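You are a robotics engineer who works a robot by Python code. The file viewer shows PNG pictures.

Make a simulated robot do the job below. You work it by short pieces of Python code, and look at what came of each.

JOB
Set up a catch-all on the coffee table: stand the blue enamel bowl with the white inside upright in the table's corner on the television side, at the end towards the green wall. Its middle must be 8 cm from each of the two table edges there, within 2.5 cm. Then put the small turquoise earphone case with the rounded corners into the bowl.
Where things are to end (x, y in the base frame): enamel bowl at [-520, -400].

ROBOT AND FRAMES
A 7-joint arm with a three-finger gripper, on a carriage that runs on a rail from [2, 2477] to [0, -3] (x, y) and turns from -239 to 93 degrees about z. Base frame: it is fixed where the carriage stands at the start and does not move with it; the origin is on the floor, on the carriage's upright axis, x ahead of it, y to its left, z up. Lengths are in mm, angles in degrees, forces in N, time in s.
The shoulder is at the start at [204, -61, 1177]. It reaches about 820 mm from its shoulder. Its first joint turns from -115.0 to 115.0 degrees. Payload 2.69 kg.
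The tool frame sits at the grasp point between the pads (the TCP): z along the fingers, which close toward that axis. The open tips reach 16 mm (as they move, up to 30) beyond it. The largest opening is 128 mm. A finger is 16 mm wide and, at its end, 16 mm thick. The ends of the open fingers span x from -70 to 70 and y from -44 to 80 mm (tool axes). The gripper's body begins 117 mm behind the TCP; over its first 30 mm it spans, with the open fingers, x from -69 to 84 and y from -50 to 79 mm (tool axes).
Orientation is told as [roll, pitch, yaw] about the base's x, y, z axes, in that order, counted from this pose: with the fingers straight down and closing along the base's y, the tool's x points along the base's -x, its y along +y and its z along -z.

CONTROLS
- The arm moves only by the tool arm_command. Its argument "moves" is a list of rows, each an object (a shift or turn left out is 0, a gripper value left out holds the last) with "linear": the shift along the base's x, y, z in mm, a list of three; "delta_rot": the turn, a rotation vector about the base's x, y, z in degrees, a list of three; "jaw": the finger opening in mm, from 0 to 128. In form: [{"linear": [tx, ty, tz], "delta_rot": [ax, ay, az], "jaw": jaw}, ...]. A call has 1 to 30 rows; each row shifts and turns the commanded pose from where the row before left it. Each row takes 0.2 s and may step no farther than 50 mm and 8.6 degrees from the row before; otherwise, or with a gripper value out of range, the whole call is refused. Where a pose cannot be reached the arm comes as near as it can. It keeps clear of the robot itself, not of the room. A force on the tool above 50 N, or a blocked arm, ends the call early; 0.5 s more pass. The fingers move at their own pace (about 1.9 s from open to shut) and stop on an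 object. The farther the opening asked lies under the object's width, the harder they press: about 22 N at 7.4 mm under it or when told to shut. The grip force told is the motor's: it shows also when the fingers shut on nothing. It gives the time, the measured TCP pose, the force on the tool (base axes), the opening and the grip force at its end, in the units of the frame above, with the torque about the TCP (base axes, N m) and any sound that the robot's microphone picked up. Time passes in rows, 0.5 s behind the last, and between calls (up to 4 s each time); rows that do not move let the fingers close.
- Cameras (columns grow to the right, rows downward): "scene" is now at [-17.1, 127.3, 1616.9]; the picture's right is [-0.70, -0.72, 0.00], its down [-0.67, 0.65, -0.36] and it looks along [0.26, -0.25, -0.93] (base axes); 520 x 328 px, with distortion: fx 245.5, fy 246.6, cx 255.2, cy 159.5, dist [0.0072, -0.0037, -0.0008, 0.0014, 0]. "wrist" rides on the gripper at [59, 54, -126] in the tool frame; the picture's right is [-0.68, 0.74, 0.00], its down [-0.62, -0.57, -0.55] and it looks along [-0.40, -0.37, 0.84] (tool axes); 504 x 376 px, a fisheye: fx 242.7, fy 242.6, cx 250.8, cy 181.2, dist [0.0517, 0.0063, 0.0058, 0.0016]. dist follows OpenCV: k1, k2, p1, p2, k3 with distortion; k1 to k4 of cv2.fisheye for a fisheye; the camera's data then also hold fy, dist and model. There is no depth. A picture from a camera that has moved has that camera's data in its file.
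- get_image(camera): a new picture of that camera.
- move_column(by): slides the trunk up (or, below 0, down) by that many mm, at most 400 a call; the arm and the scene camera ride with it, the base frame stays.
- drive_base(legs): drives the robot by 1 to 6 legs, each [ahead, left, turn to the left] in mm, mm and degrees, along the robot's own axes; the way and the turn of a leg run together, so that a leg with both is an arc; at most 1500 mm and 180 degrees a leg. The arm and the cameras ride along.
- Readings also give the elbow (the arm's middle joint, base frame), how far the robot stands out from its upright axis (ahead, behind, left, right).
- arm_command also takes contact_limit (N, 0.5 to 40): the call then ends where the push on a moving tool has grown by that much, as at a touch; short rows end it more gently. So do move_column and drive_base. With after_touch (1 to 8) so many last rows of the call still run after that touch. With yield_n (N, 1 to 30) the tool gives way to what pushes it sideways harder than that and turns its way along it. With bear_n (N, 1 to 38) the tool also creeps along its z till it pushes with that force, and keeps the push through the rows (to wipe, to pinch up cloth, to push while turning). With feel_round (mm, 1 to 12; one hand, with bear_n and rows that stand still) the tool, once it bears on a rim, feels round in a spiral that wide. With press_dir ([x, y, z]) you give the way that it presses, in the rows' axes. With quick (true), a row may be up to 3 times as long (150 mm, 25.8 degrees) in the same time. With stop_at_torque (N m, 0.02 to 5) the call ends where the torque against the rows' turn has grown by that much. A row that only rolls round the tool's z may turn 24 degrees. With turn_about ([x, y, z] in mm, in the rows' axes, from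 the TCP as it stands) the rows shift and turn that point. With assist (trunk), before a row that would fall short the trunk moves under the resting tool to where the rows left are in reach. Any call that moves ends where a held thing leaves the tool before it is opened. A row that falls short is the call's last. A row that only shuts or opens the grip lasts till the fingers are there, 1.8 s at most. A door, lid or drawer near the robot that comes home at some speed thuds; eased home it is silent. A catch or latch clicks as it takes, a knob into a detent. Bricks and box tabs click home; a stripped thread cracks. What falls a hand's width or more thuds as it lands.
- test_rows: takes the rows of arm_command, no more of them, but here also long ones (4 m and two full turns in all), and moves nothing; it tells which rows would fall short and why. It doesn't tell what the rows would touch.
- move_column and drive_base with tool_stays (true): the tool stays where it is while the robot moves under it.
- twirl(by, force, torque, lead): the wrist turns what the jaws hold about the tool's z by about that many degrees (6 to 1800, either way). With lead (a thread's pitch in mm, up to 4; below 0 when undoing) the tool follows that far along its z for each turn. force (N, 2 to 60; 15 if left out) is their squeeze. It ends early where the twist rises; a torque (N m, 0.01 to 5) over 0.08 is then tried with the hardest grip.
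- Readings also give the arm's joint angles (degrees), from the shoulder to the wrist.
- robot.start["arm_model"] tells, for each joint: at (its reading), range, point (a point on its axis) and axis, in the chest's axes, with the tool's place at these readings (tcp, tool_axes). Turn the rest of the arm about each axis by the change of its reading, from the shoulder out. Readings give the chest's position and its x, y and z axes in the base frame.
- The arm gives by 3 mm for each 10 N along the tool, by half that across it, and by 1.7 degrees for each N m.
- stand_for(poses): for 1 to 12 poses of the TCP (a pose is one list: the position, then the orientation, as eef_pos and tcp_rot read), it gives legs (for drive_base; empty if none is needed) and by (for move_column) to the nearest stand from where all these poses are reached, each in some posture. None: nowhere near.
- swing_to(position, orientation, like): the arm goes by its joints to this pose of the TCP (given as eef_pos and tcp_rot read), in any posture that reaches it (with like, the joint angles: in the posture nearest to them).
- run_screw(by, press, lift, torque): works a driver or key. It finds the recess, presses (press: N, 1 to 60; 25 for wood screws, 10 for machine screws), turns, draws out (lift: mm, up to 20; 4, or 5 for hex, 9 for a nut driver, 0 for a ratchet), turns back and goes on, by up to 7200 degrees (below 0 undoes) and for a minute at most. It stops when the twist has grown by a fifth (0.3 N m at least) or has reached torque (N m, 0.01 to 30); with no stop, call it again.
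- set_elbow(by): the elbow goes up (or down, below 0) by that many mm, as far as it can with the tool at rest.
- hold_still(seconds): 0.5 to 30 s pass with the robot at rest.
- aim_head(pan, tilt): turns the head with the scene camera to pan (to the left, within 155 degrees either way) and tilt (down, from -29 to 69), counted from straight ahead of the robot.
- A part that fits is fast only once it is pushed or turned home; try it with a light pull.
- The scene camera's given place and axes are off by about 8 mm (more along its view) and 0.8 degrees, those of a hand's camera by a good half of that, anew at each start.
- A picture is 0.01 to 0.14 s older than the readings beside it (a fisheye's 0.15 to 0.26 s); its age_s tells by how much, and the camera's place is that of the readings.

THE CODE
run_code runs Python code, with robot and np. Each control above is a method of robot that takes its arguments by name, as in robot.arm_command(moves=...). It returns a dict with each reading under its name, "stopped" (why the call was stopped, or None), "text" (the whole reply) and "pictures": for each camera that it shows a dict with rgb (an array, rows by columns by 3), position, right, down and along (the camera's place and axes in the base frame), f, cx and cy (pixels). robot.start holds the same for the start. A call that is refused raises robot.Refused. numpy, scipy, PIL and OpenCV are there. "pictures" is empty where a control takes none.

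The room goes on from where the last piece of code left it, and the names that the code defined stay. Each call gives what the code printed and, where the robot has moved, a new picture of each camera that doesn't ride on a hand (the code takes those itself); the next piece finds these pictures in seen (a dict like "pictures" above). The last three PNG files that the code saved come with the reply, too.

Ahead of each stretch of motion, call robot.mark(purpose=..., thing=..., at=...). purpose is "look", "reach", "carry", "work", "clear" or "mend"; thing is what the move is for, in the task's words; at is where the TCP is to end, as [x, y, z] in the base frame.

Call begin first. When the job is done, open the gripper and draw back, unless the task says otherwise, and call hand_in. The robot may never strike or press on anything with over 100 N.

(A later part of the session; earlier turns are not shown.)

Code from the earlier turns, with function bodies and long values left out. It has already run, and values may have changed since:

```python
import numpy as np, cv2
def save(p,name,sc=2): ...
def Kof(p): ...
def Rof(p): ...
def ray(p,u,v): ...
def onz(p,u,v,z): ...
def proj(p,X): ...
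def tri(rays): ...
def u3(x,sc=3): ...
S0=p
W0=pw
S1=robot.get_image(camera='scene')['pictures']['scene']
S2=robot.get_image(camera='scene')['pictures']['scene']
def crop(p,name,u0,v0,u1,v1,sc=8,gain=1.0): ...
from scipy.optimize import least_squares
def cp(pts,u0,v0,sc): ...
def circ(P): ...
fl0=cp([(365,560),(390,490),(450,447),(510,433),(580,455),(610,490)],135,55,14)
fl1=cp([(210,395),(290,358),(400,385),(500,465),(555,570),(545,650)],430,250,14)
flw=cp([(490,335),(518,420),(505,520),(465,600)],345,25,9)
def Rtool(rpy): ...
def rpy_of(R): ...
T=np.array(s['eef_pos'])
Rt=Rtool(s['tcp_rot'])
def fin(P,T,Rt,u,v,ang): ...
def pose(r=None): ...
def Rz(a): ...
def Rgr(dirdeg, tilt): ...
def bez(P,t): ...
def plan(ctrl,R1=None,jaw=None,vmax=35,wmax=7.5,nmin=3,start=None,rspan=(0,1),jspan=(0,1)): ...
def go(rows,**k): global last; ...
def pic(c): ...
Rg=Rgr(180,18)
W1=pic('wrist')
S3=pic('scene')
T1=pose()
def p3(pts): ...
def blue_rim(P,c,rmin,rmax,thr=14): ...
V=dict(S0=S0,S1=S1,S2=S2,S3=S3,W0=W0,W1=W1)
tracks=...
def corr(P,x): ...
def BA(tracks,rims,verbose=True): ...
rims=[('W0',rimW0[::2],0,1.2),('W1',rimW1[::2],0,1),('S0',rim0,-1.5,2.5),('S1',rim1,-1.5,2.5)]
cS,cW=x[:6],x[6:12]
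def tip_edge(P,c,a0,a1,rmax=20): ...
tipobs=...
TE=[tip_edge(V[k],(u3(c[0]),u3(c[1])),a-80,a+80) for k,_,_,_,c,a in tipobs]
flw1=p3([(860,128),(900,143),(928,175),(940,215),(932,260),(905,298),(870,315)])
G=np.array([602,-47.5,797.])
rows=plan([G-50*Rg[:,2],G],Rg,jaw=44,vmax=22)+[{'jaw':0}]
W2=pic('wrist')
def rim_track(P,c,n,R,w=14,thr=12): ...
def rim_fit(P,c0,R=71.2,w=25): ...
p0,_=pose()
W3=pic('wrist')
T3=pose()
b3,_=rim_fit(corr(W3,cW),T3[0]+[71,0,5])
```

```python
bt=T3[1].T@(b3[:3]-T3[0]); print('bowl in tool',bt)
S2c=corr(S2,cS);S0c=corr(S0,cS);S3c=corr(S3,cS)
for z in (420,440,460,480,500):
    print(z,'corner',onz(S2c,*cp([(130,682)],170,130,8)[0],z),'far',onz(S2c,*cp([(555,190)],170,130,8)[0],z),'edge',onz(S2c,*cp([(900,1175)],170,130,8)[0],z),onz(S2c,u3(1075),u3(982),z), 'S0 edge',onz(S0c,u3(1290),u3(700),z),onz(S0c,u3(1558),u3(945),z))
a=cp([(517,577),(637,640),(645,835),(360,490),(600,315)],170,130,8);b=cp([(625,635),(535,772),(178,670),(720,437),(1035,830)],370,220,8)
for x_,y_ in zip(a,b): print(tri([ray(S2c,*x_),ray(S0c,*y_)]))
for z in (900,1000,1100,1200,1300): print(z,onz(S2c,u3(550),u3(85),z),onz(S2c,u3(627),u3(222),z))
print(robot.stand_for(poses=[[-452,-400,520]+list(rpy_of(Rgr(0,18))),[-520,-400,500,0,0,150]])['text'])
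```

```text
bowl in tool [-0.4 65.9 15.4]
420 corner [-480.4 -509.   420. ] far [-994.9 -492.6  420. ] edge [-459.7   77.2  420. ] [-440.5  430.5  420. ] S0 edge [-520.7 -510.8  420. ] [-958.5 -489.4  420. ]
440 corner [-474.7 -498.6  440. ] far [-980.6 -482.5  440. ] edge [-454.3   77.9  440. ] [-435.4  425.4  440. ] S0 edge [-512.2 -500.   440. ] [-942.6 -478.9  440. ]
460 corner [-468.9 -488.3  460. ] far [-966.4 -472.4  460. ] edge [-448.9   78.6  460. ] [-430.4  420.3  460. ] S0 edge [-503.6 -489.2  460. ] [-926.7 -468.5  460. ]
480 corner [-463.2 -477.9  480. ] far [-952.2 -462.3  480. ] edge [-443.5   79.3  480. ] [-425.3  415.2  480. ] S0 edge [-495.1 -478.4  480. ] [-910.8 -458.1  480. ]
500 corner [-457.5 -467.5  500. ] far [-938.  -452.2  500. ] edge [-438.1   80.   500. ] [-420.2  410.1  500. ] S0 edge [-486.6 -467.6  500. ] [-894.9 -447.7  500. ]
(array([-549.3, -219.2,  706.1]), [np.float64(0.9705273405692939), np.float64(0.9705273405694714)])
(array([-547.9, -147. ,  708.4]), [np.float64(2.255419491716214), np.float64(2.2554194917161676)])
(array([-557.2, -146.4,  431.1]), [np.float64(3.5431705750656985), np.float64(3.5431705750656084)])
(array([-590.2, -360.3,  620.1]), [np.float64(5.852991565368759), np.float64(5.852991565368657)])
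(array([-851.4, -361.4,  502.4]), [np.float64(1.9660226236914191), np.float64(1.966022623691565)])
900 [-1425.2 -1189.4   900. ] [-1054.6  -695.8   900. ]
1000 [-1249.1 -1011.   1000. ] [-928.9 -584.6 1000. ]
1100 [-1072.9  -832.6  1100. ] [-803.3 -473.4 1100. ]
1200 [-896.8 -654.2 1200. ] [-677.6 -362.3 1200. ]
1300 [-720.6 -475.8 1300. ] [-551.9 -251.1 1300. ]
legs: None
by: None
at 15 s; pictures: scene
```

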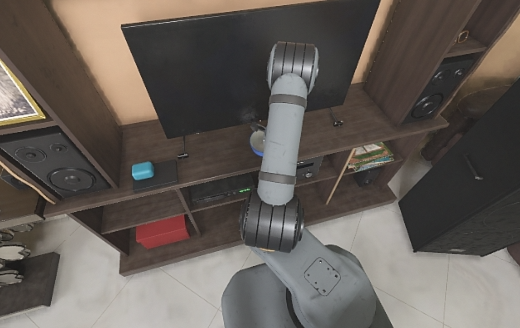

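```python
robot.mark(purpose='carry',thing='blue enamel bowl',at=[-455,-400,520])
last=robot.drive_base(legs=[[0,0,-120]]);print(last['text'])
W4=pic('wrist');S4=pic('scene');T4=pose();save(W4,'w4.png',3);save(S4,'s4.png',3)
print({k:v for k,v in S4.items() if k!='rgb'})
```

```text
time: 20.6
eef_pos: [-355.0, -475.0, 881.3]
tcp_rot: [17.9, 0.1, 150.3]
wrist_force: [0.3, -0.1, -2.3]
ft_torque: [0.09, -0.11, 0.0]
opening: 7.5
gripper_force: 21.8
joint angles: [-27.9, 53.7, 48.2, 115.5, 87.1, 8.9, -26.2]
elbow: [-231.3, -344.0, 1363.9]
trunk travel left (down, up): [-814.0, 176.0]
robot x, y, heading: [1.6, 3.0, -119.7]
stands out: [618.0, 2396.0, 228.0, 1435.0]
chest position: [-0.1, 0.2, 1195.8]
chest axes: [[-0.4954, -0.8687, -0.0002], [0.8687, -0.4954, 0.0003], [-0.0004, -0.0001, 1.0]]
head pan, tilt: [-15.1, 52.1]
{'position': array([ 118.4,  -89.3, 1637.6]), 'right': array([-0.7,  0.7, -0. ]), 'down': array([ 0.6,  0.6, -0.6]), 'along': array([-0.4, -0.4, -0.8]), 'f': 245.5, 'cx': 255.2, 'cy': 159.5, 'fy': 246.6, 'dist': array([ 0., -0., -0.,  0.,  0.]), 'model': 'radial', 'age_s': 0.021}
at 21 s; pictures: scene, w4.png, s4.png
```

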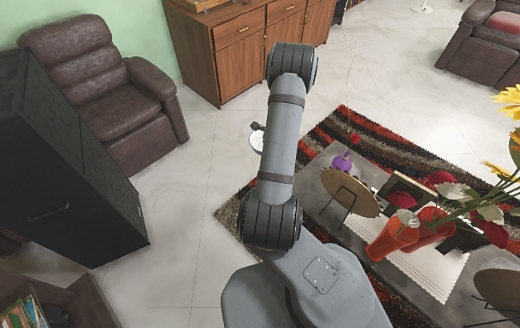

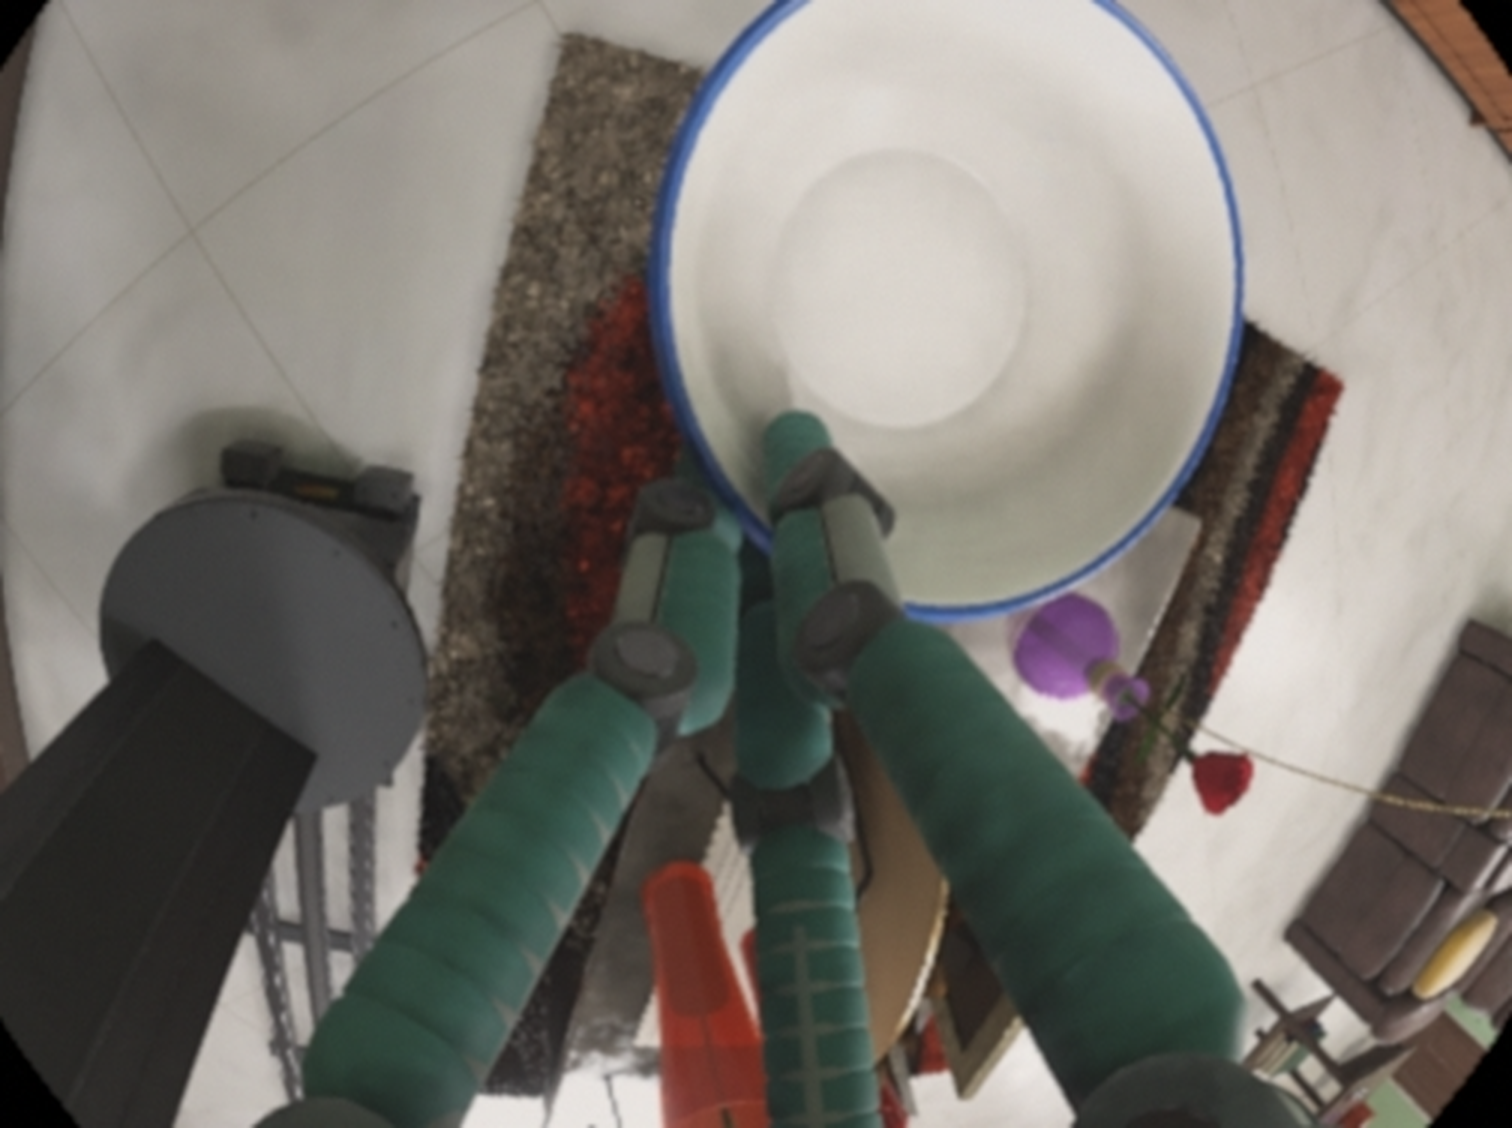

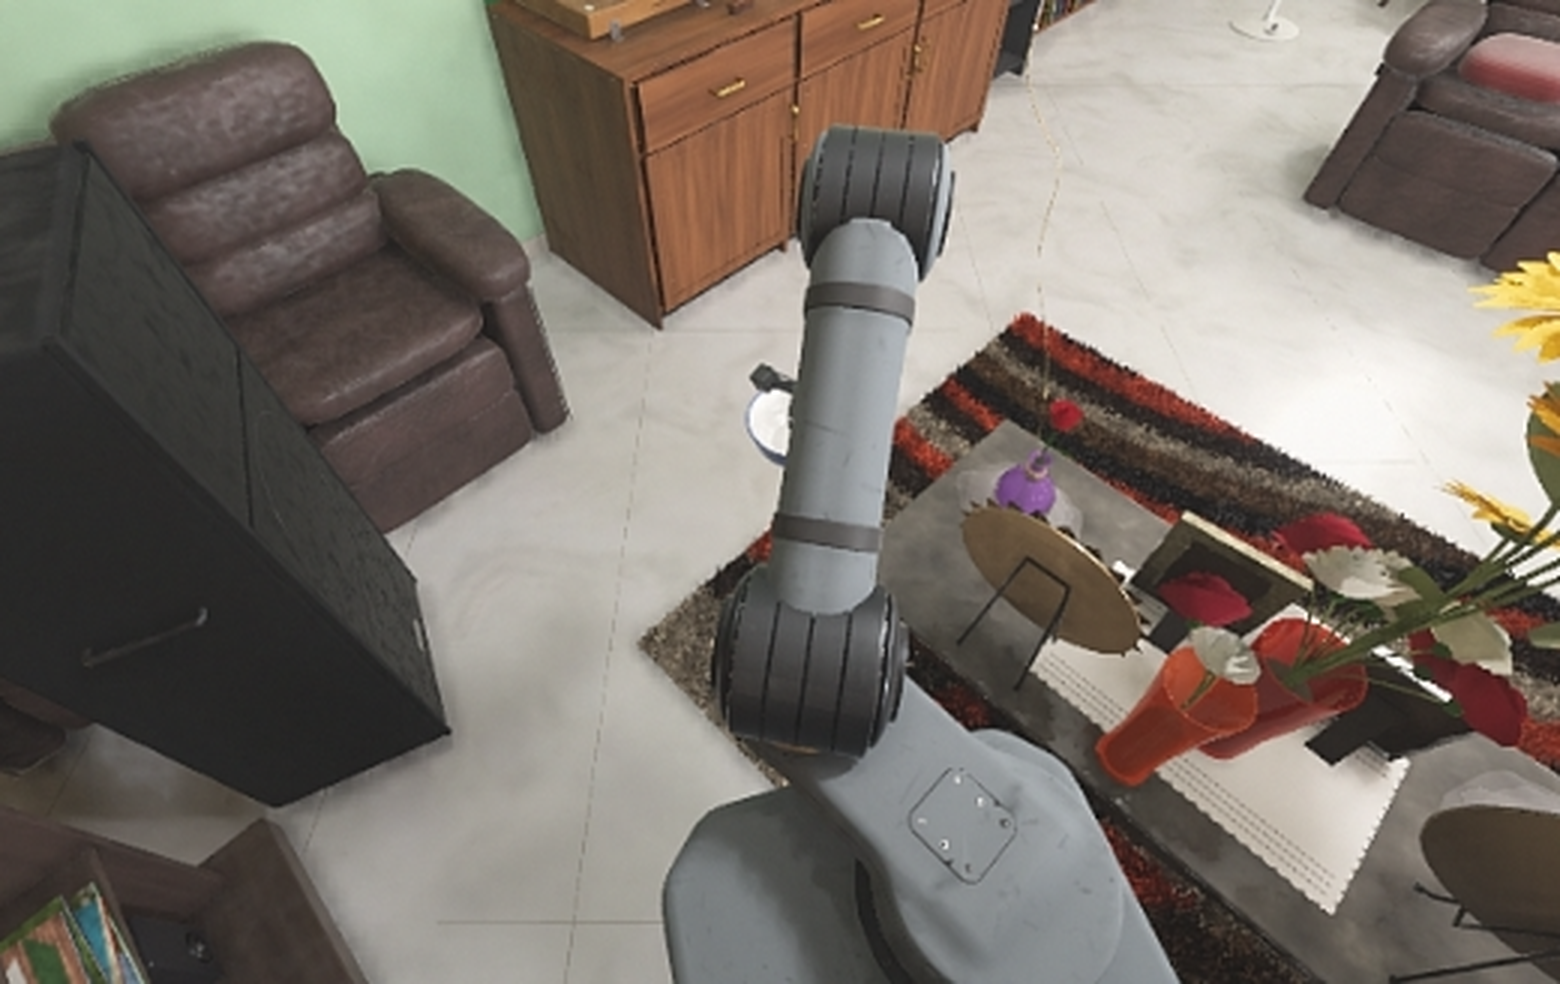

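```python
V.update(S4=S4,W4=W4,W2=W2,W3=W3)
tracks[0][0].update(W2=(1463,77),W3=(1257,34))
tracks[5][0].update(W2=(1405,752),W3=(1322,665))
tracks[7][0].update(S4=(450,733))
tracks[9][0].update(S4=(416,579))
tracks[12][0].update(S4=(638,644),W4=(562,33),W2=(650,955),W3=(640,912))
tracks[13][0].update(S4=(609,648))
def c3(pt,u0,v0,sc): 
    u,v=cp([pt],u0,v0,sc)[0];return ((u+.5)*3-.5,(v+.5)*3-.5)
tracks+= [
 (dict(W1=(264,322),W2=(226,352),W3=(246,327),S0=(611,728)),0),
 (dict(S4=(575,923),W4=(192,233),W0=(498,151),W1=(665,657)),0),
 (dict(S4=(1005,418),W4=(1202,519)),None), # far table corner
 (dict(S2=(734,449),S4=(1066,415),W4=(1222,780)),None), # rose
 (dict(S2=(734,527),S4=(1026,493),W4=(1066,646)),None), # vase
 (dict(S2=c3((466,825),170,130,8),S4=(959,643),W4=(698,757)),None), # easel foot 1
 (dict(S2=c3((625,917),170,130,8),S4=(1017,689)),None), # foot 2
 (dict(S2=c3((517,577),170,130,8),S0=c3((625,635),370,220,8),S4=(1028,557)),None),
 (dict(S2=c3((637,640),170,130,8),S0=c3((535,772),370,220,8),S4=(1068,587)),None),
 (dict(S2=(1049,882),S4=(1333,915)),None), # doily corner
 (dict(S2=c3((645,835),170,130,8),S0=c3((178,670),370,220,8),S4=(1028,670)),None),
 (dict(S2=(770,333),S4=(1024,312),W4=(1344,380)),None),
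 (dict(S2=(399,416),S4=(661,330)),0),
 (dict(S2=(958,37),S4=(1263,27)),None),
]
x=BA(tracks,rims);print(np.round(x[:16],2).tolist())
cS,cW=x[:6],x[6:12]
crop(S4,'c4.png',280,125,410,255,9,1.3)
```

```text
[ 850.2 -102.3  809.2] {'S0': 0.9, 'S1': 0.6, 'W0': 0.4, 'W1': 0.5, 'W2': 2.5, 'W3': 1.4}
[698.8  23.7 458.8] {'S0': 0.5, 'S1': 0.3, 'W0': 0.1}
[839.2 331.  818. ] {'S0': 0.1, 'S1': 0.1, 'S3': 0.2}
[793.3 286.9 738.5] {'S0': 0.2, 'S1': 0.1, 'S3': 0.4}
[ 882.2  338.6 1283.3] {'S1': 0.3, 'S3': 0.3}
[ 774.9 -493.6  758.1] {'W0': 0.8, 'W1': 1.3, 'S3': 0.8, 'W2': 2.5, 'W3': 1.9}
[ 847.9 -539.4  809. ] {'W0': 0.4, 'W1': 0.2, 'S3': 0.3}
[ 225.8 -971.3    3.5] {'S0': 0.7, 'W0': 0.9, 'S3': 0.6, 'S4': 0.3}
[  556.1 -1078.6    17.1] {'S0': 0.4, 'W1': 0.3, 'S3': 0.1}
[   87.2 -1374.7     0.4] {'S0': 0.3, 'S2': 0.4, 'S3': 0.2, 'S4': 0.3}
[ -479.2 -1441.5   102.7] {'S0': 0.0, 'S2': 0.0}
[ -540.2 -1271.2    -0.3] {'S0': 0.4, 'S2': 0.6}
[-196.2 -835.8   11.2] {'S2': 1.3, 'W0': 0.5, 'W1': 0.7, 'S4': 0.2, 'W4': 0.5, 'W2': 0.9, 'W3': 0.9}
[-147.8 -878.6   -2.5] {'S0': 0.2, 'W0': 0.3, 'S3': 0.9, 'W1': 1.3, 'S4': 0.9}
[249.3 309.5  -0.8] {'W1': 1.3, 'W2': 0.5, 'W3': 2.3, 'S0': 1.2}
[ 247.3 -480.7   -2.6] {'S4': 0.4, 'W4': 0.3, 'W0': 0.6, 'W1': 1.0}
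[-973.2 -474.   476.8] {'S4': 0.1, 'W4': 0.0}
[-798.6 -319.9  741.3] {'S2': 0.4, 'S4': 0.3, 'W4': 0.2}
[-794.9 -324.8  530.7] {'S2': 0.0, 'S4': 0.3, 'W4': 0.2}
[-458.3 -207.5  580. ] {'S2': 0.5, 'S4': 6.8, 'W4': 0.3}
[-497.  -128.   461.8] {'S2': 0.2, 'S4': 0.2}
[-552.4 -221.2  701.3] {'S2': 0.2, 'S0': 0.2, 'S4': 0.2}
[-558.8 -154.   689.5] {'S2': 1.1, 'S0': 0.5, 'S4': 0.2}
[-530.3  357.4  460.5] {'S2': 0.1, 'S4': 0.1}
[-543.1 -137.   462.1] {'S2': 1.3, 'S0': 0.3, 'S4': 1.0}
[-1848.5  -844.4    21.6] {'S2': 0.1, 'S4': 0.2, 'W4': 0.1}
[ -956.6 -1654.2     0. ] {'S2': 0.2, 'S4': 0.2}
[-4745.9 -1240.6   -38.5] {'S2': 0.4, 'S4': 0.4}
W0 0.5060526413608648 0.44003972843465194
W1 -0.20692231965424668 0.18905651843538748
S0 0.04981558101541831 1.0484523338065614
S1 -0.5474882000479249 0.9078550977970842
[-0.56, 0.3, 0.24, -5.51, 1.7, 6.5, 0.37, 0.25, 0.15, -4.61, 2.95, 0.61, 673.43, -47.2, 801.78, 71.59]
at 21 s; pictures: c4.png
```

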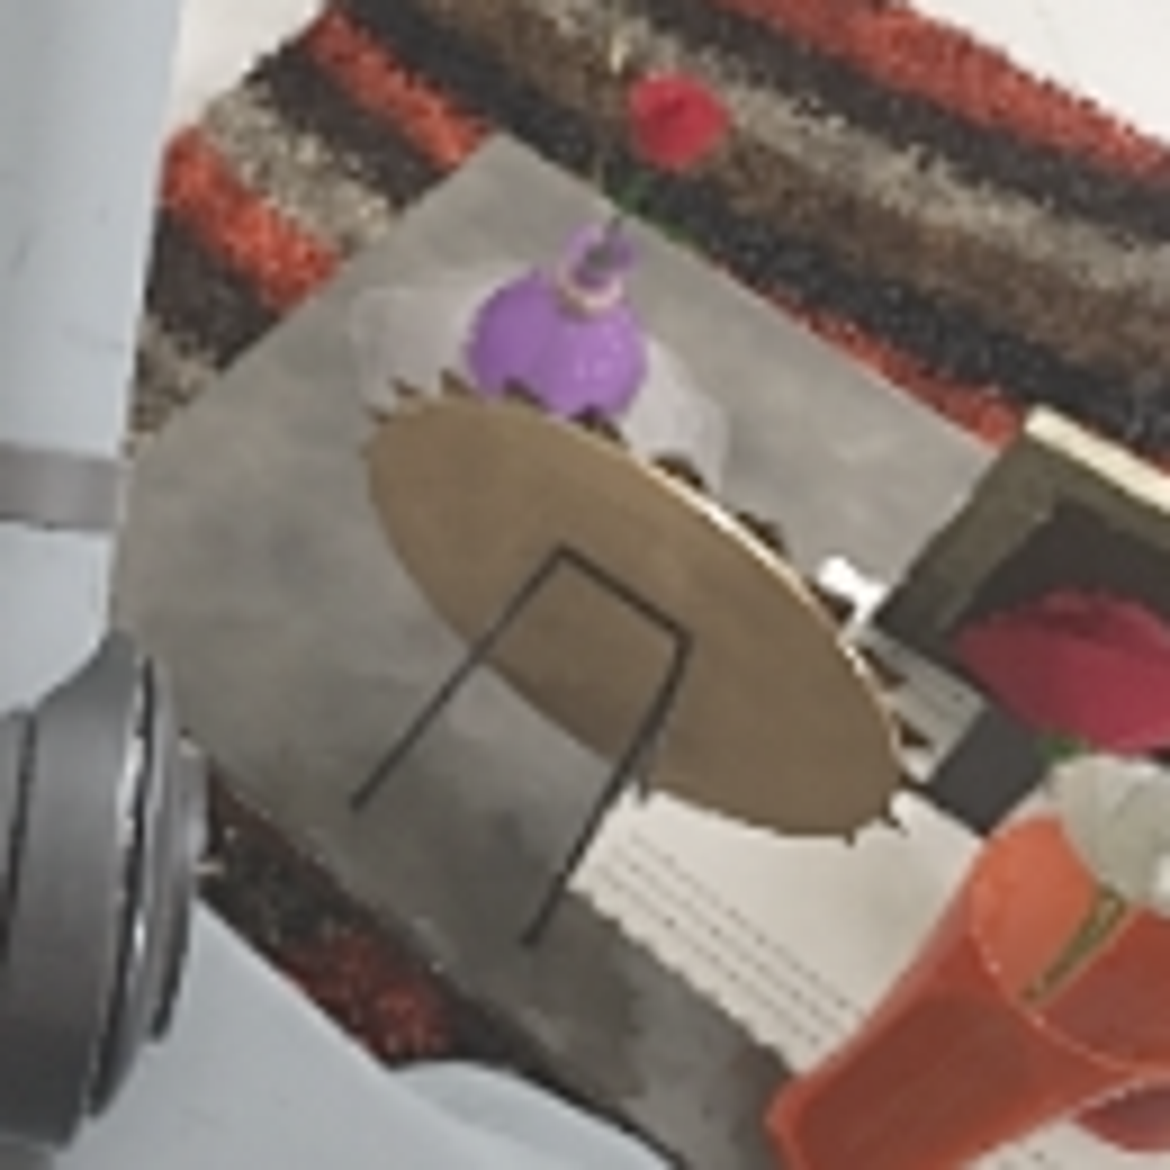

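```python
tracks[20][0]['W4']=tracks[19][0].pop('W4')
x=BA(tracks,rims,False);cS,cW=x[:6],x[6:12];print(np.round(x[:16],2).tolist());print(x[16:].reshape(-1,3)[16:25])
S2c=corr(S2,cS);S0c=corr(S0,cS);S4c=corr(S4,cS);W4c=corr(W4,cW)
for z in (455,465,475):
    print(z,'corner',onz(S2c,*cp([(130,682)],170,130,8)[0],z)[:2],'\n short S4',[onz(S4c,u,v,z)[:2] for u,v in cp([(497,133),(330,280),(135,458)],280,125,9)],'S2',[onz(S2c,u,v,z)[:2] for u,v in cp([(555,190),(385,377),(210,580)],170,130,8)],
      '\n long S4',[onz(S4c,u,v,z)[:2] for u,v in cp([(215,755),(440,940),(690,1150)],280,125,9)+p3([(1320,975)])],'S2',[onz(S2c,u,v,z)[:2] for u,v in cp([(400,848),(900,1165)],170,130,8)+p3([(1075,982)])],'W4',[onz(W4c,u,v,z)[:2] for u,v in p3([(632,810),(592,950),(556,1080)])])
pl={'S4':cp([(368,470),(385,430),(450,398),(550,415),(680,485),(800,585),(880,700),(903,790),(860,828),(780,832),(660,793),(550,725),(440,615),(385,530)],280,125,9),
    'S2':cp([(358,497),(385,472),(450,474),(550,513),(680,597),(780,690),(818,750),(780,772),(700,752),(590,695),(480,625),(395,550)],170,130,8),
    'S0':cp([(720,437),(790,457),(828,550),(805,670),(740,780),(620,465),(480,555),(370,690),(305,800)],370,220,8)}
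def pf(q):
    n=np.array([1,q[3],q[4]]);out=[]
    for k,E in pl.items():
        for e in E:
            o,d=ray(corr(V[k],cS),*e);X=o+d*((q[:3]-o)@n)/(d@n);out.append(np.linalg.norm(X-q[:3])-q[5])
    return np.array(out)
so=least_squares(pf,[-590,-180,640,0,-.2,170],x_scale=[1,1,1,.01,.01,1]);PL=so.x;print(np.round(PL,2).tolist(),so.fun.std())
n=np.array([1,PL[3],PL[4]]);n/=np.linalg.norm(n);e1=np.cross(n,[0,0,1]);e1/=np.linalg.norm(e1);e2=np.cross(e1,n)
plate=np.array([PL[:3]+rr*(np.cos(t)*e1+np.sin(t)*e2)-n*dd for rr,dd in ((PL[5],0),(PL[5]*.7,0),(PL[5]+18,12)) for t in np.radians(np.arange(0,360,5))])
print(plate[:72:3][np.r_[18:24,0:7]])
print('twig',tri([ray(S2c,u3(627),u3(222)),ray(S4c,u3(1058),u3(170))]),tri([ray(S2c,u3(550),u3(85)),ray(S4c,u3(1037),u3(40))]))
```

```text
[-0.57, 0.31, 0.24, -5.76, 1.57, 6.75, 0.36, 0.25, 0.15, -4.66, 2.91, 0.53, 673.47, -47.17, 801.67, 71.62]
[[-972.9 -473.9  477. ]
 [-798.5 -319.9  741.4]
 [-794.7 -324.7  530.8]
 [-497.9 -243.7  459.5]
 [-497.4 -127.5  465.4]
 [-552.6 -221.4  700.9]
 [-559.  -154.2  689.1]
 [-530.3  357.3  460.4]
 [-543.2 -137.1  461.8]]
455 corner [-470.4 -490.4] 
 short S4 [array([-992.2, -479.3]), array([-800.1, -484.1]), array([-595.2, -486. ])] S2 [array([-969.8, -474.4]), array([-754. , -486.6]), array([-556.4, -492.3])] 
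 long S4 [array([-467.7, -322. ]), array([-467.1, -165.7]), array([-464.5,   -9.2]), array([-450. ,  372.9])] S2 [array([-466.2, -272. ]), array([-455. ,   76.5]), array([-431.7,  421.9])] W4 [array([-452.2,  -46.8]), array([-447.2,  171.2]), array([-440.8,  468.7])]
465 corner [-467.6 -485.2] 
 short S4 [array([-982.7, -476.1]), array([-792.3, -480.8]), array([-589.1, -482.6])] S2 [array([-962.7, -469.4]), array([-748.8, -481.5]), array([-552.8, -487.2])] 
 long S4 [array([-462.7, -320.1]), array([-462.1, -165.1]), array([-459.5,  -10. ]), array([-445.1,  369. ])] S2 [array([-463.4, -268.7]), array([-452.3,   76.9]), array([-429.2,  419.4])] W4 [array([-449.6,  -55. ]), array([-444.7,  159.1]), array([-438.4,  451.3])]
475 corner [-464.7 -480. ] 
 short S4 [array([-973.3, -472.8]), array([-784.5, -477.5]), array([-583. , -479.3])] S2 [array([-955.6, -464.3]), array([-743.5, -476.3]), array([-549.2, -482. ])] 
 long S4 [array([-457.7, -318.1]), array([-457.1, -164.5]), array([-454.5,  -10.7]), array([-440.3,  365. ])] S2 [array([-460.5, -265.3]), array([-449.5,   77.2]), array([-426.6,  416.8])] W4 [array([-447. ,  -63.3]), array([-442.2,  147. ]), array([-436. ,  433.9])]
[-563.67, -188.11, 660.51, -0.01, -0.15, 146.0] 3.0800369050155423
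[[-585.6 -188.   516.2]
 [-585.1 -225.8  521.1]
 [-583.  -261.   535.5]
 [-579.7 -291.3  558.4]
 [-575.3 -314.5  588.3]
 [-570.1 -329.1  623.2]
 [-564.4 -334.1  660.5]
 [-558.7 -329.2  697.9]
 [-553.3 -314.6  732.7]
 [-548.7 -291.4  762.6]
 [-545.  -261.2  785.5]
 [-542.7 -226.   799.9]
 [-541.7 -188.2  804.8]]
twig (array([-795. , -465.8, 1105.9]), [np.float64(0.5675073105786335), np.float64(0.5675073105788789)]) (array([-782.8, -538.7, 1254.8]), [np.float64(8.981908743542522), np.float64(8.981908743542034)])
at 21 s; pictures: none, as the robot has not moved
```

```python
robot.mark(purpose='carry',thing='blue enamel bowl',at=[-462,-405,516])
last=robot.move_column(by=-250);print(last['text'])
W5=pic('wrist');S5=pic('scene');T5=pose();save(W5,'w5.png',3);save(S5,'s5.png',3)
```

```text
time: 24.2
eef_pos: [-354.7, -475.5, 632.1]
tcp_rot: [17.9, 0.0, 150.3]
wrist_force: [-0.2, -0.7, -1.1]
ft_torque: [0.08, -0.05, 0.02]
opening: 7.5
gripper_force: 22.1
joint angles: [-28.0, 53.7, 48.1, 115.7, 88.0, 8.8, -27.0]
elbow: [-230.3, -341.3, 1112.8]
trunk travel left (down, up): [-564.0, 426.0]
robot x, y, heading: [1.6, 3.0, -119.7]
stands out: [617.0, 2397.0, 228.0, 1434.0]
chest position: [0.6, -0.3, 946.5]
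chest axes: [[-0.4948, -0.869, -0.0003], [0.869, -0.4948, 0.0002], [-0.0003, -0.0002, 1.0]]
head pan, tilt: [-15.1, 52.1]
at 24 s; pictures: scene, w5.png, s5.png
```

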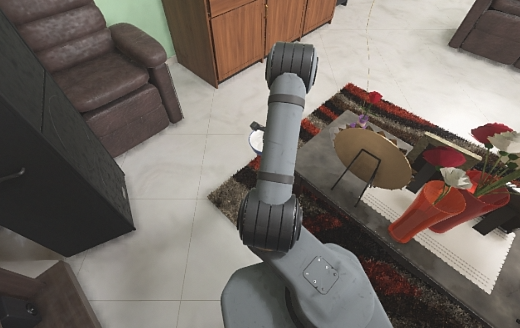

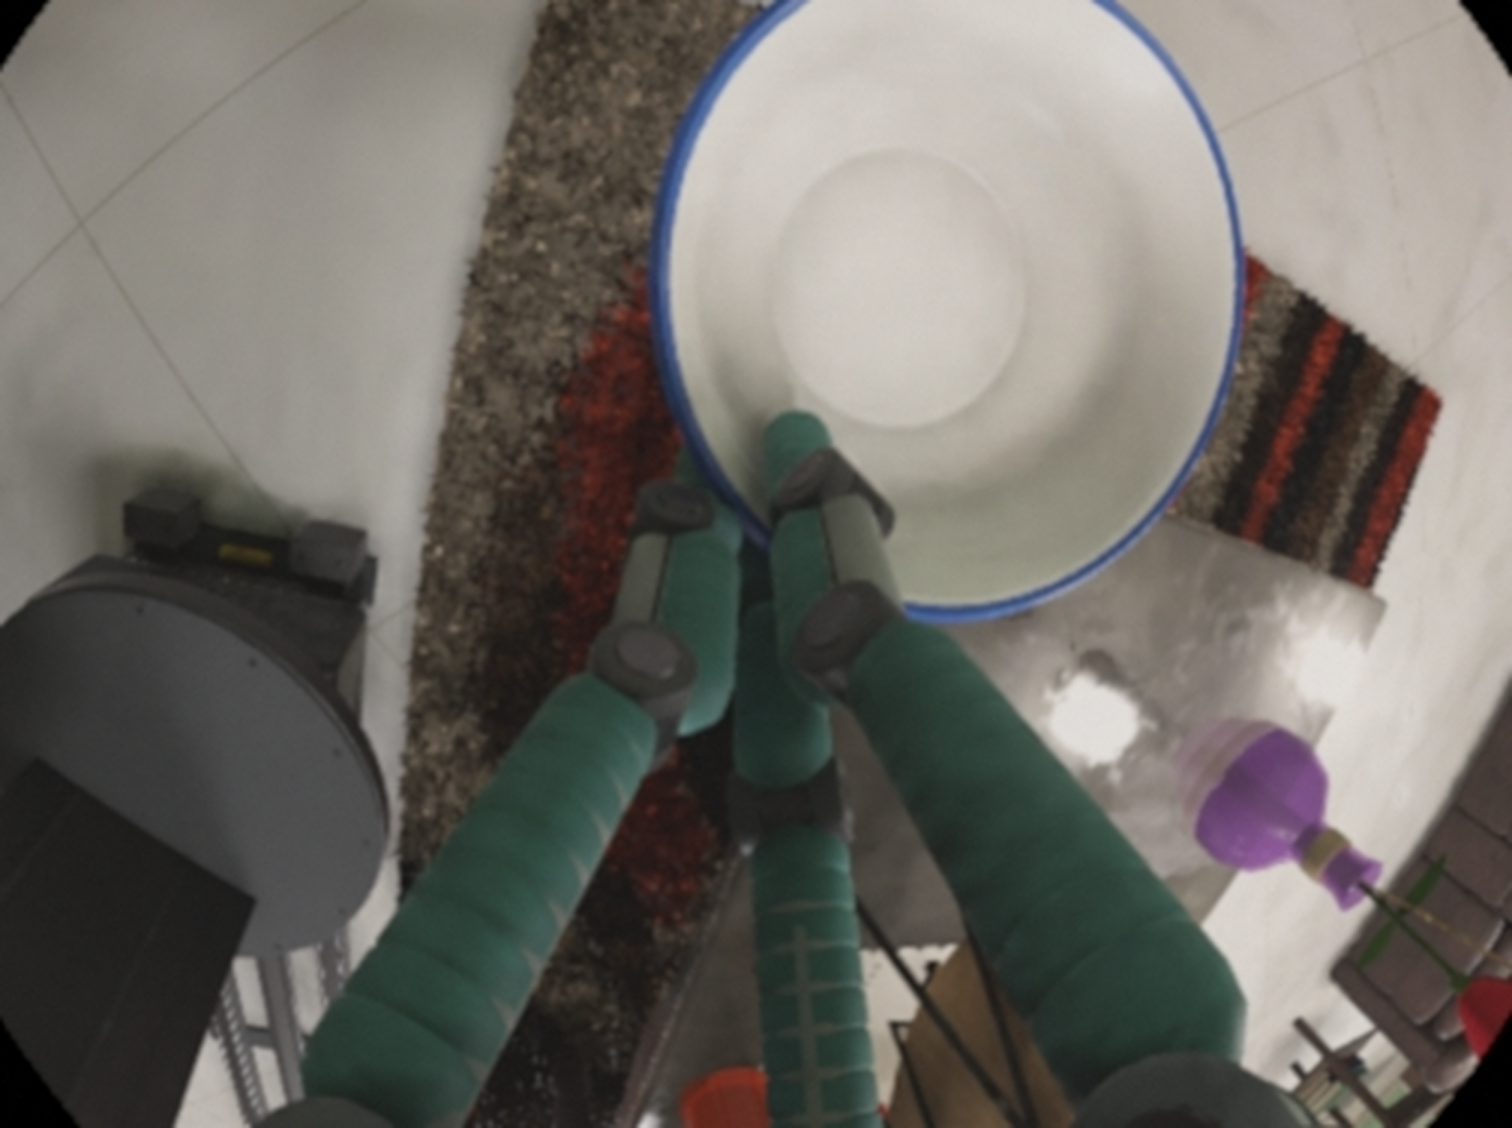

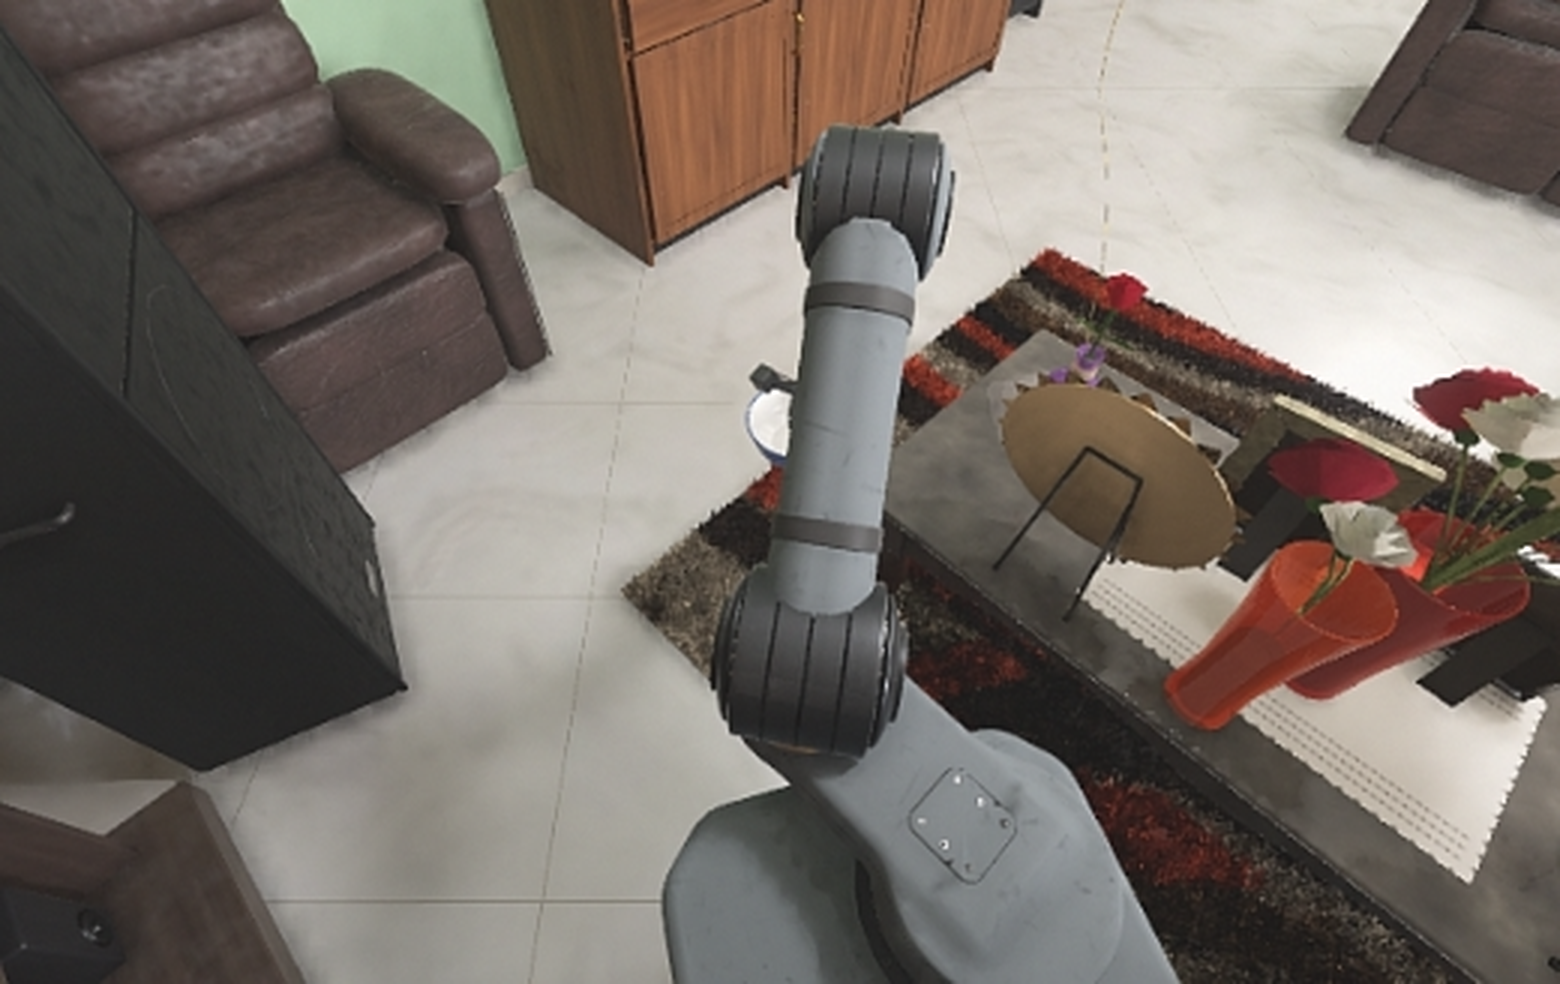

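```python
V.update(S5=S5,W5=W5)
tracks[7][0].update(S5=(406,688));tracks[9][0].update(S5=(374,524));tracks[12][0].update(S5=(621,593));tracks[13][0].update(S5=(589,597))
tracks[15][0].update(S5=(543,901),W5=(82,223));tracks[16][0].update(S5=(1043,329),W5=(1386,601))
tracks[17][0].update(S5=(1125,291));tracks[18][0].update(W5=(1260,798))
tracks[19][0].update(S5=(995,568));tracks[20][0].update(S5=(1064,620));tracks[21][0].update(S5=(1087,448));tracks[22][0].update(S5=(1140,482))
tracks[23][0].update(S5=(1471,884));tracks[24][0].update(S5=(1081,598));tracks[25][0].update(S5=(1048,247),W5=(1442,399));tracks[26][0].update(S5=(652,266))
x=BA(tracks,rims,True);cS,cW=x[:6],x[6:12];print(np.round(x[:16],2).tolist())
S5c=corr(S5,cS);W5c=corr(W5,cW)
for z in (455,462,470):
    print(z,'short S5',[onz(S5c,u,v,z)[:2] for u,v in p3([(1043,329),(960,395),(897,447)])],'W5',[onz(W5c,u,v,z)[:2] for u,v in p3([(1165,516),(1260,548),(1386,601)])])
    print('  long S5',[onz(S5c,u,v,z)[:2] for u,v in p3([(888,510),(1040,638),(1250,812),(1440,975)])],'W5',[onz(W5c,u,v,z)[:2] for u,v in p3([(746,848),(690,985),(633,1120)])])
crop(S5,'c5.png',285,100,415,230,9,1.5);crop(W5,'cw5.png',190,250,330,376,8,1.5)
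```

```text
[ 850.3 -102.5  807.8] {'S0': 0.9, 'S1': 0.5, 'W0': 0.3, 'W1': 0.4, 'W2': 2.5, 'W3': 1.3}
[698.5  23.5 457.8] {'S0': 0.5, 'S1': 0.3, 'W0': 0.1}
[840.  330.7 816.1] {'S0': 0.2, 'S1': 0.0, 'S3': 0.2}
[794.4 286.6 736. ] {'S0': 0.2, 'S1': 0.2, 'S3': 0.5}
[ 882.7  338.  1282.1] {'S1': 0.2, 'S3': 0.2}
[ 775.4 -494.3  756.1] {'W0': 0.7, 'W1': 1.3, 'S3': 0.7, 'W2': 2.4, 'W3': 1.9}
[ 848.6 -540.3  806.9] {'W0': 0.4, 'W1': 0.2, 'S3': 0.4}
[ 225.3 -971.2    3.3] {'S0': 0.6, 'W0': 0.9, 'S3': 0.6, 'S4': 0.3, 'S5': 0.1}
[  557.  -1082.4    11.3] {'S0': 0.4, 'W1': 0.4, 'S3': 0.1}
[   86.4 -1373.8     0.3] {'S0': 0.3, 'S2': 0.4, 'S3': 0.2, 'S4': 0.3, 'S5': 0.1}
[ -479.6 -1439.4   103.8] {'S0': 0.0, 'S2': 0.0}
[ -540.8 -1270.3    -0.3] {'S0': 0.4, 'S2': 0.6}
[-196.2 -836.5    9. ] {'S2': 1.4, 'W0': 0.4, 'W1': 0.8, 'S4': 0.3, 'W4': 0.6, 'W2': 0.9, 'W3': 0.7, 'S5': 0.2}
[-147.5 -879.4   -3.1] {'S0': 0.4, 'W0': 0.4, 'S3': 0.7, 'W1': 1.6, 'S4': 0.7, 'S5': 0.8}
[249.6 309.4  -1.2] {'W1': 1.3, 'W2': 0.5, 'W3': 2.3, 'S0': 1.1}
[ 247.2 -480.3    0.6] {'S4': 0.3, 'W4': 0.6, 'W0': 0.4, 'W1': 1.6, 'S5': 1.0, 'W5': 0.6}
[-1002.6  -476.5   447.2] {'S4': 1.1, 'W4': 1.4, 'S5': 0.2, 'W5': 0.6}
[-798.7 -320.3  739.2] {'S2': 0.6, 'S4': 0.1, 'W4': 0.2, 'S5': 0.7}
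[-799.8 -325.3  523.2] {'S2': 0.3, 'S4': 0.2, 'W4': 0.8, 'W5': 0.4}
[-498.6 -243.9  457.4] {'S2': 0.2, 'S4': 0.1, 'S5': 0.1}
[-497.3 -127.9  462.4] {'S2': 0.4, 'S4': 0.1, 'W4': 0.8, 'S5': 1.1}
[-553.8 -221.6  698.7] {'S2': 0.3, 'S0': 0.2, 'S4': 0.2, 'S5': 0.1}
[-557.3 -152.8  692.1] {'S2': 1.1, 'S0': 0.5, 'S4': 0.4, 'S5': 0.1}
[-530.9  358.1  458. ] {'S2': 0.1, 'S4': 0.1, 'S5': 0.0}
[-541.4 -134.6  463.7] {'S2': 1.6, 'S0': 0.4, 'S4': 0.8, 'S5': 1.0}
[-1876.1  -855.8    -0.9] {'S2': 0.2, 'S4': 0.2, 'W4': 0.7, 'S5': 0.2, 'W5': 0.7}
[ -956.4 -1652.3    -0.2] {'S2': 0.3, 'S4': 0.1, 'S5': 0.2}
[-4747.9 -1239.2   -39.4] {'S2': 0.4, 'S4': 0.4}
W0 0.49428444949982675 0.424998609632477
W1 -0.202073338370444 0.20469845495987024
S0 0.07172240254723168 1.1736985029309486
S1 -0.5887752708584453 1.0537913894664355
[-0.55, 0.31, 0.26, -5.03, 2.6, 7.36, 0.41, 0.24, 0.13, -4.63, 2.7, 2.03, 673.61, -47.45, 800.23, 71.63]
455 short S5 [array([-993.8, -474.7]), array([-746.4, -484.1]), array([-578.3, -487.8])] W5 [array([-654.1, -483.5]), array([-760.4, -483.7]), array([-982.1, -477.5])]
  long S5 [array([-470.6, -418.8]), array([-451.6, -139.3]), array([-434.2,  154.5]), array([-416.4,  361.8])] W5 [array([-458.4, -230.9]), array([-455.5,  -98.3]), array([-451.8,  100.1])]
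462 short S5 [array([-985.4, -471.8]), array([-739.9, -481.1]), array([-573.1, -484.8])] W5 [array([-646.2, -484.1]), array([-750.2, -484.3]), array([-966.9, -478.2])]
  long S5 [array([-466.1, -416.4]), array([-447.2, -138.9]), array([-430. ,  152.6]), array([-412.4,  358.4])] W5 [array([-454.9, -237.2]), array([-452.1, -107.6]), array([-448.5,   86.4])]
470 short S5 [array([-975.8, -468.5]), array([-732.4, -477.8]), array([-567. , -481.4])] W5 [array([-637.3, -484.8]), array([-738.5, -485. ]), array([-949.5, -479. ])]
  long S5 [array([-461. , -413.6]), array([-442.3, -138.6]), array([-425.2,  150.4]), array([-407.7,  354.4])] W5 [array([-451. , -244.4]), array([-448.3, -118.1]), array([-444.7,   70.8])]
at 24 s; pictures: c5.png, cw5.png
```

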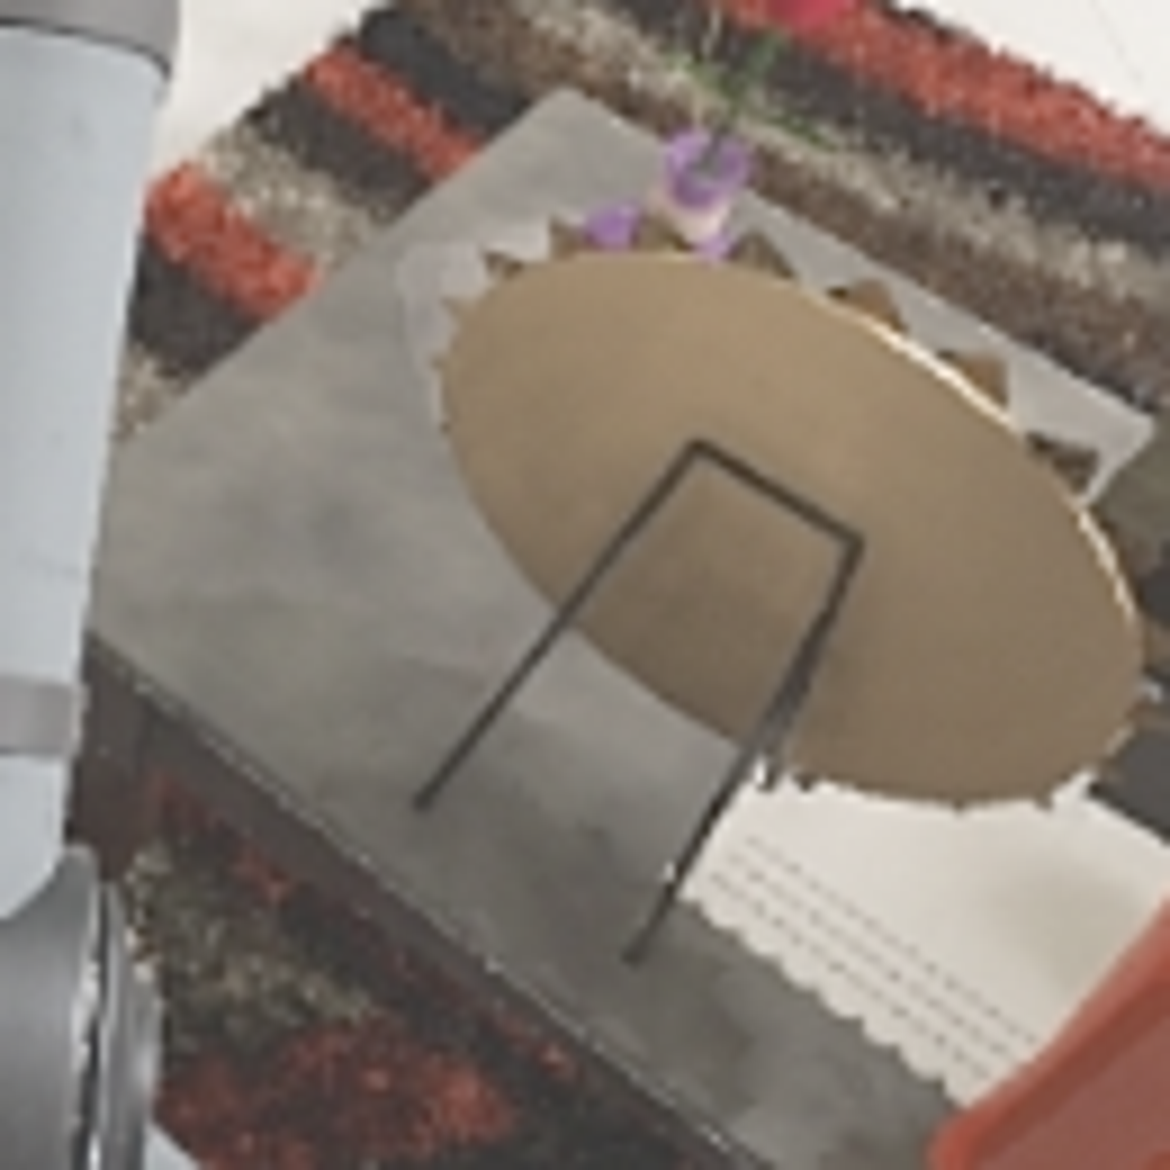

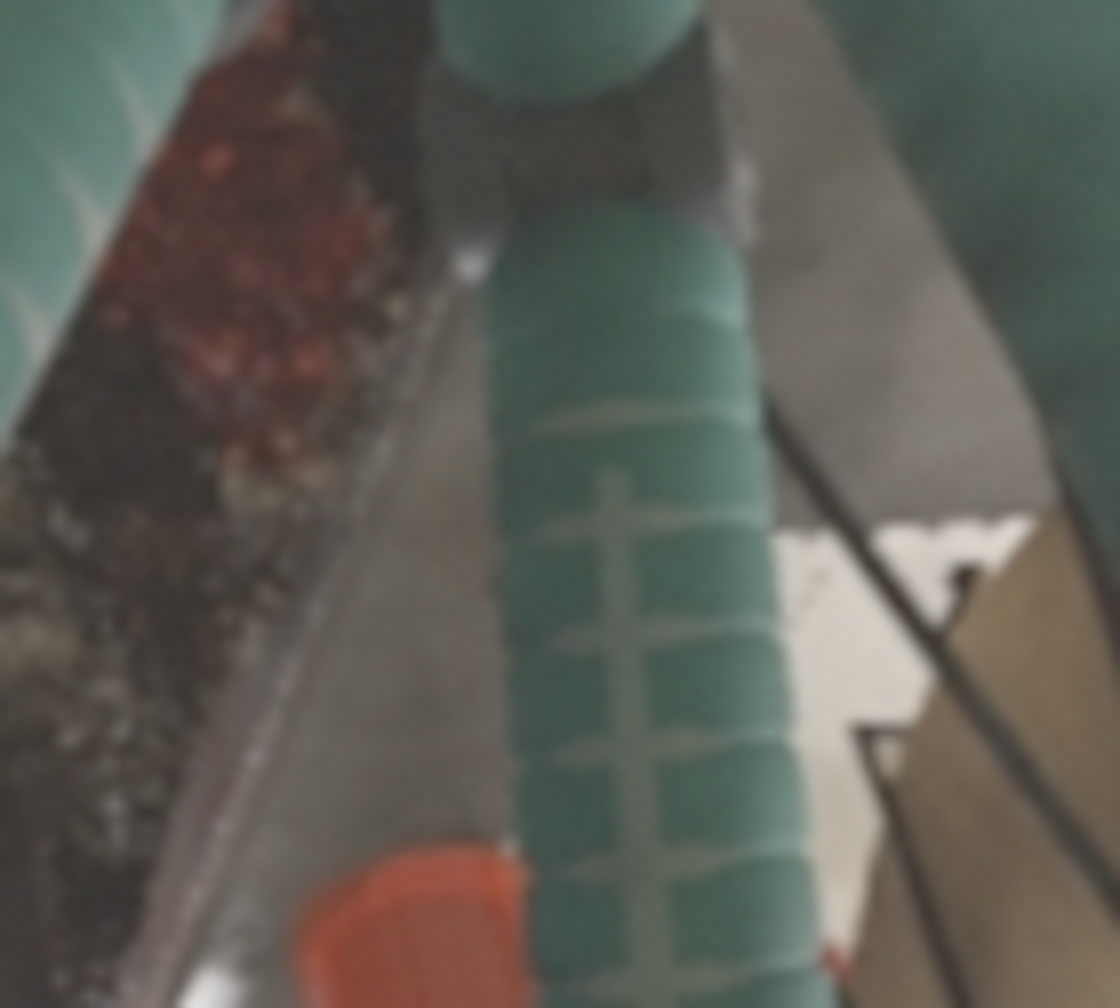

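```python
Rp=Rgr(20,18.7)
Cb=np.array([-533,-404,457+55+22.]);Pp=Cb-Rp@bt
p0,_=pose()
rows=plan([np.r_[(0.25*p0+0.75*Pp)[:2],Pp[2]+45],Pp],Rp,vmax=24)
t=robot.test_rows(moves=rows+[{'linear':[0,0,-40]}]);print(t['text'],len(rows),Pp)
if 'every row' in t['text']:
    robot.mark(purpose='carry',thing='blue enamel bowl',at=list(Pp-[0,0,22]))
    go(rows)
    W6=pic('wrist');S6=pic('scene');T6=pose();save(W6,'w6.png',3);save(S6,'s6.png',3)
    b6,_=rim_fit(corr(W6,cW),T6[0]+T6[1]@bt)
```

```text
every row is in reach 10 [-469.6 -381.4  527.5]
time: 26.7
eef_pos: [-467.9, -380.3, 527.7]
tcp_rot: [18.5, 0.1, 109.9]
wrist_force: [-0.3, 0.5, -0.8]
ft_torque: [0.06, -0.06, 0.01]
opening: 7.5
gripper_force: 21.8
joint angles: [-33.7, 73.0, 71.9, 89.4, 105.7, -0.3, -14.4]
elbow: [-284.3, -313.2, 1003.8]
joints allow a turn about the tool's z of: [240.0, -360.0]
trunk travel left (down, up): [-564.0, 426.0]
robot x, y, heading: [1.6, 3.0, -119.7]
stands out: [628.0, 2397.0, 229.0, 1434.0]
chest position: [0.8, -0.2, 946.5]
chest axes: [[-0.4948, -0.869, 0.0], [0.869, -0.4948, 0.0], [0.0, 0.0, 1.0]]
head pan, tilt: [-15.1, 52.1]
rim [-534.1 -403.5  532.2] lean x,y deg [-0.1 -0.1] n 53 rms 0.23
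at 27 s; pictures: scene, w6.png, s6.png
```

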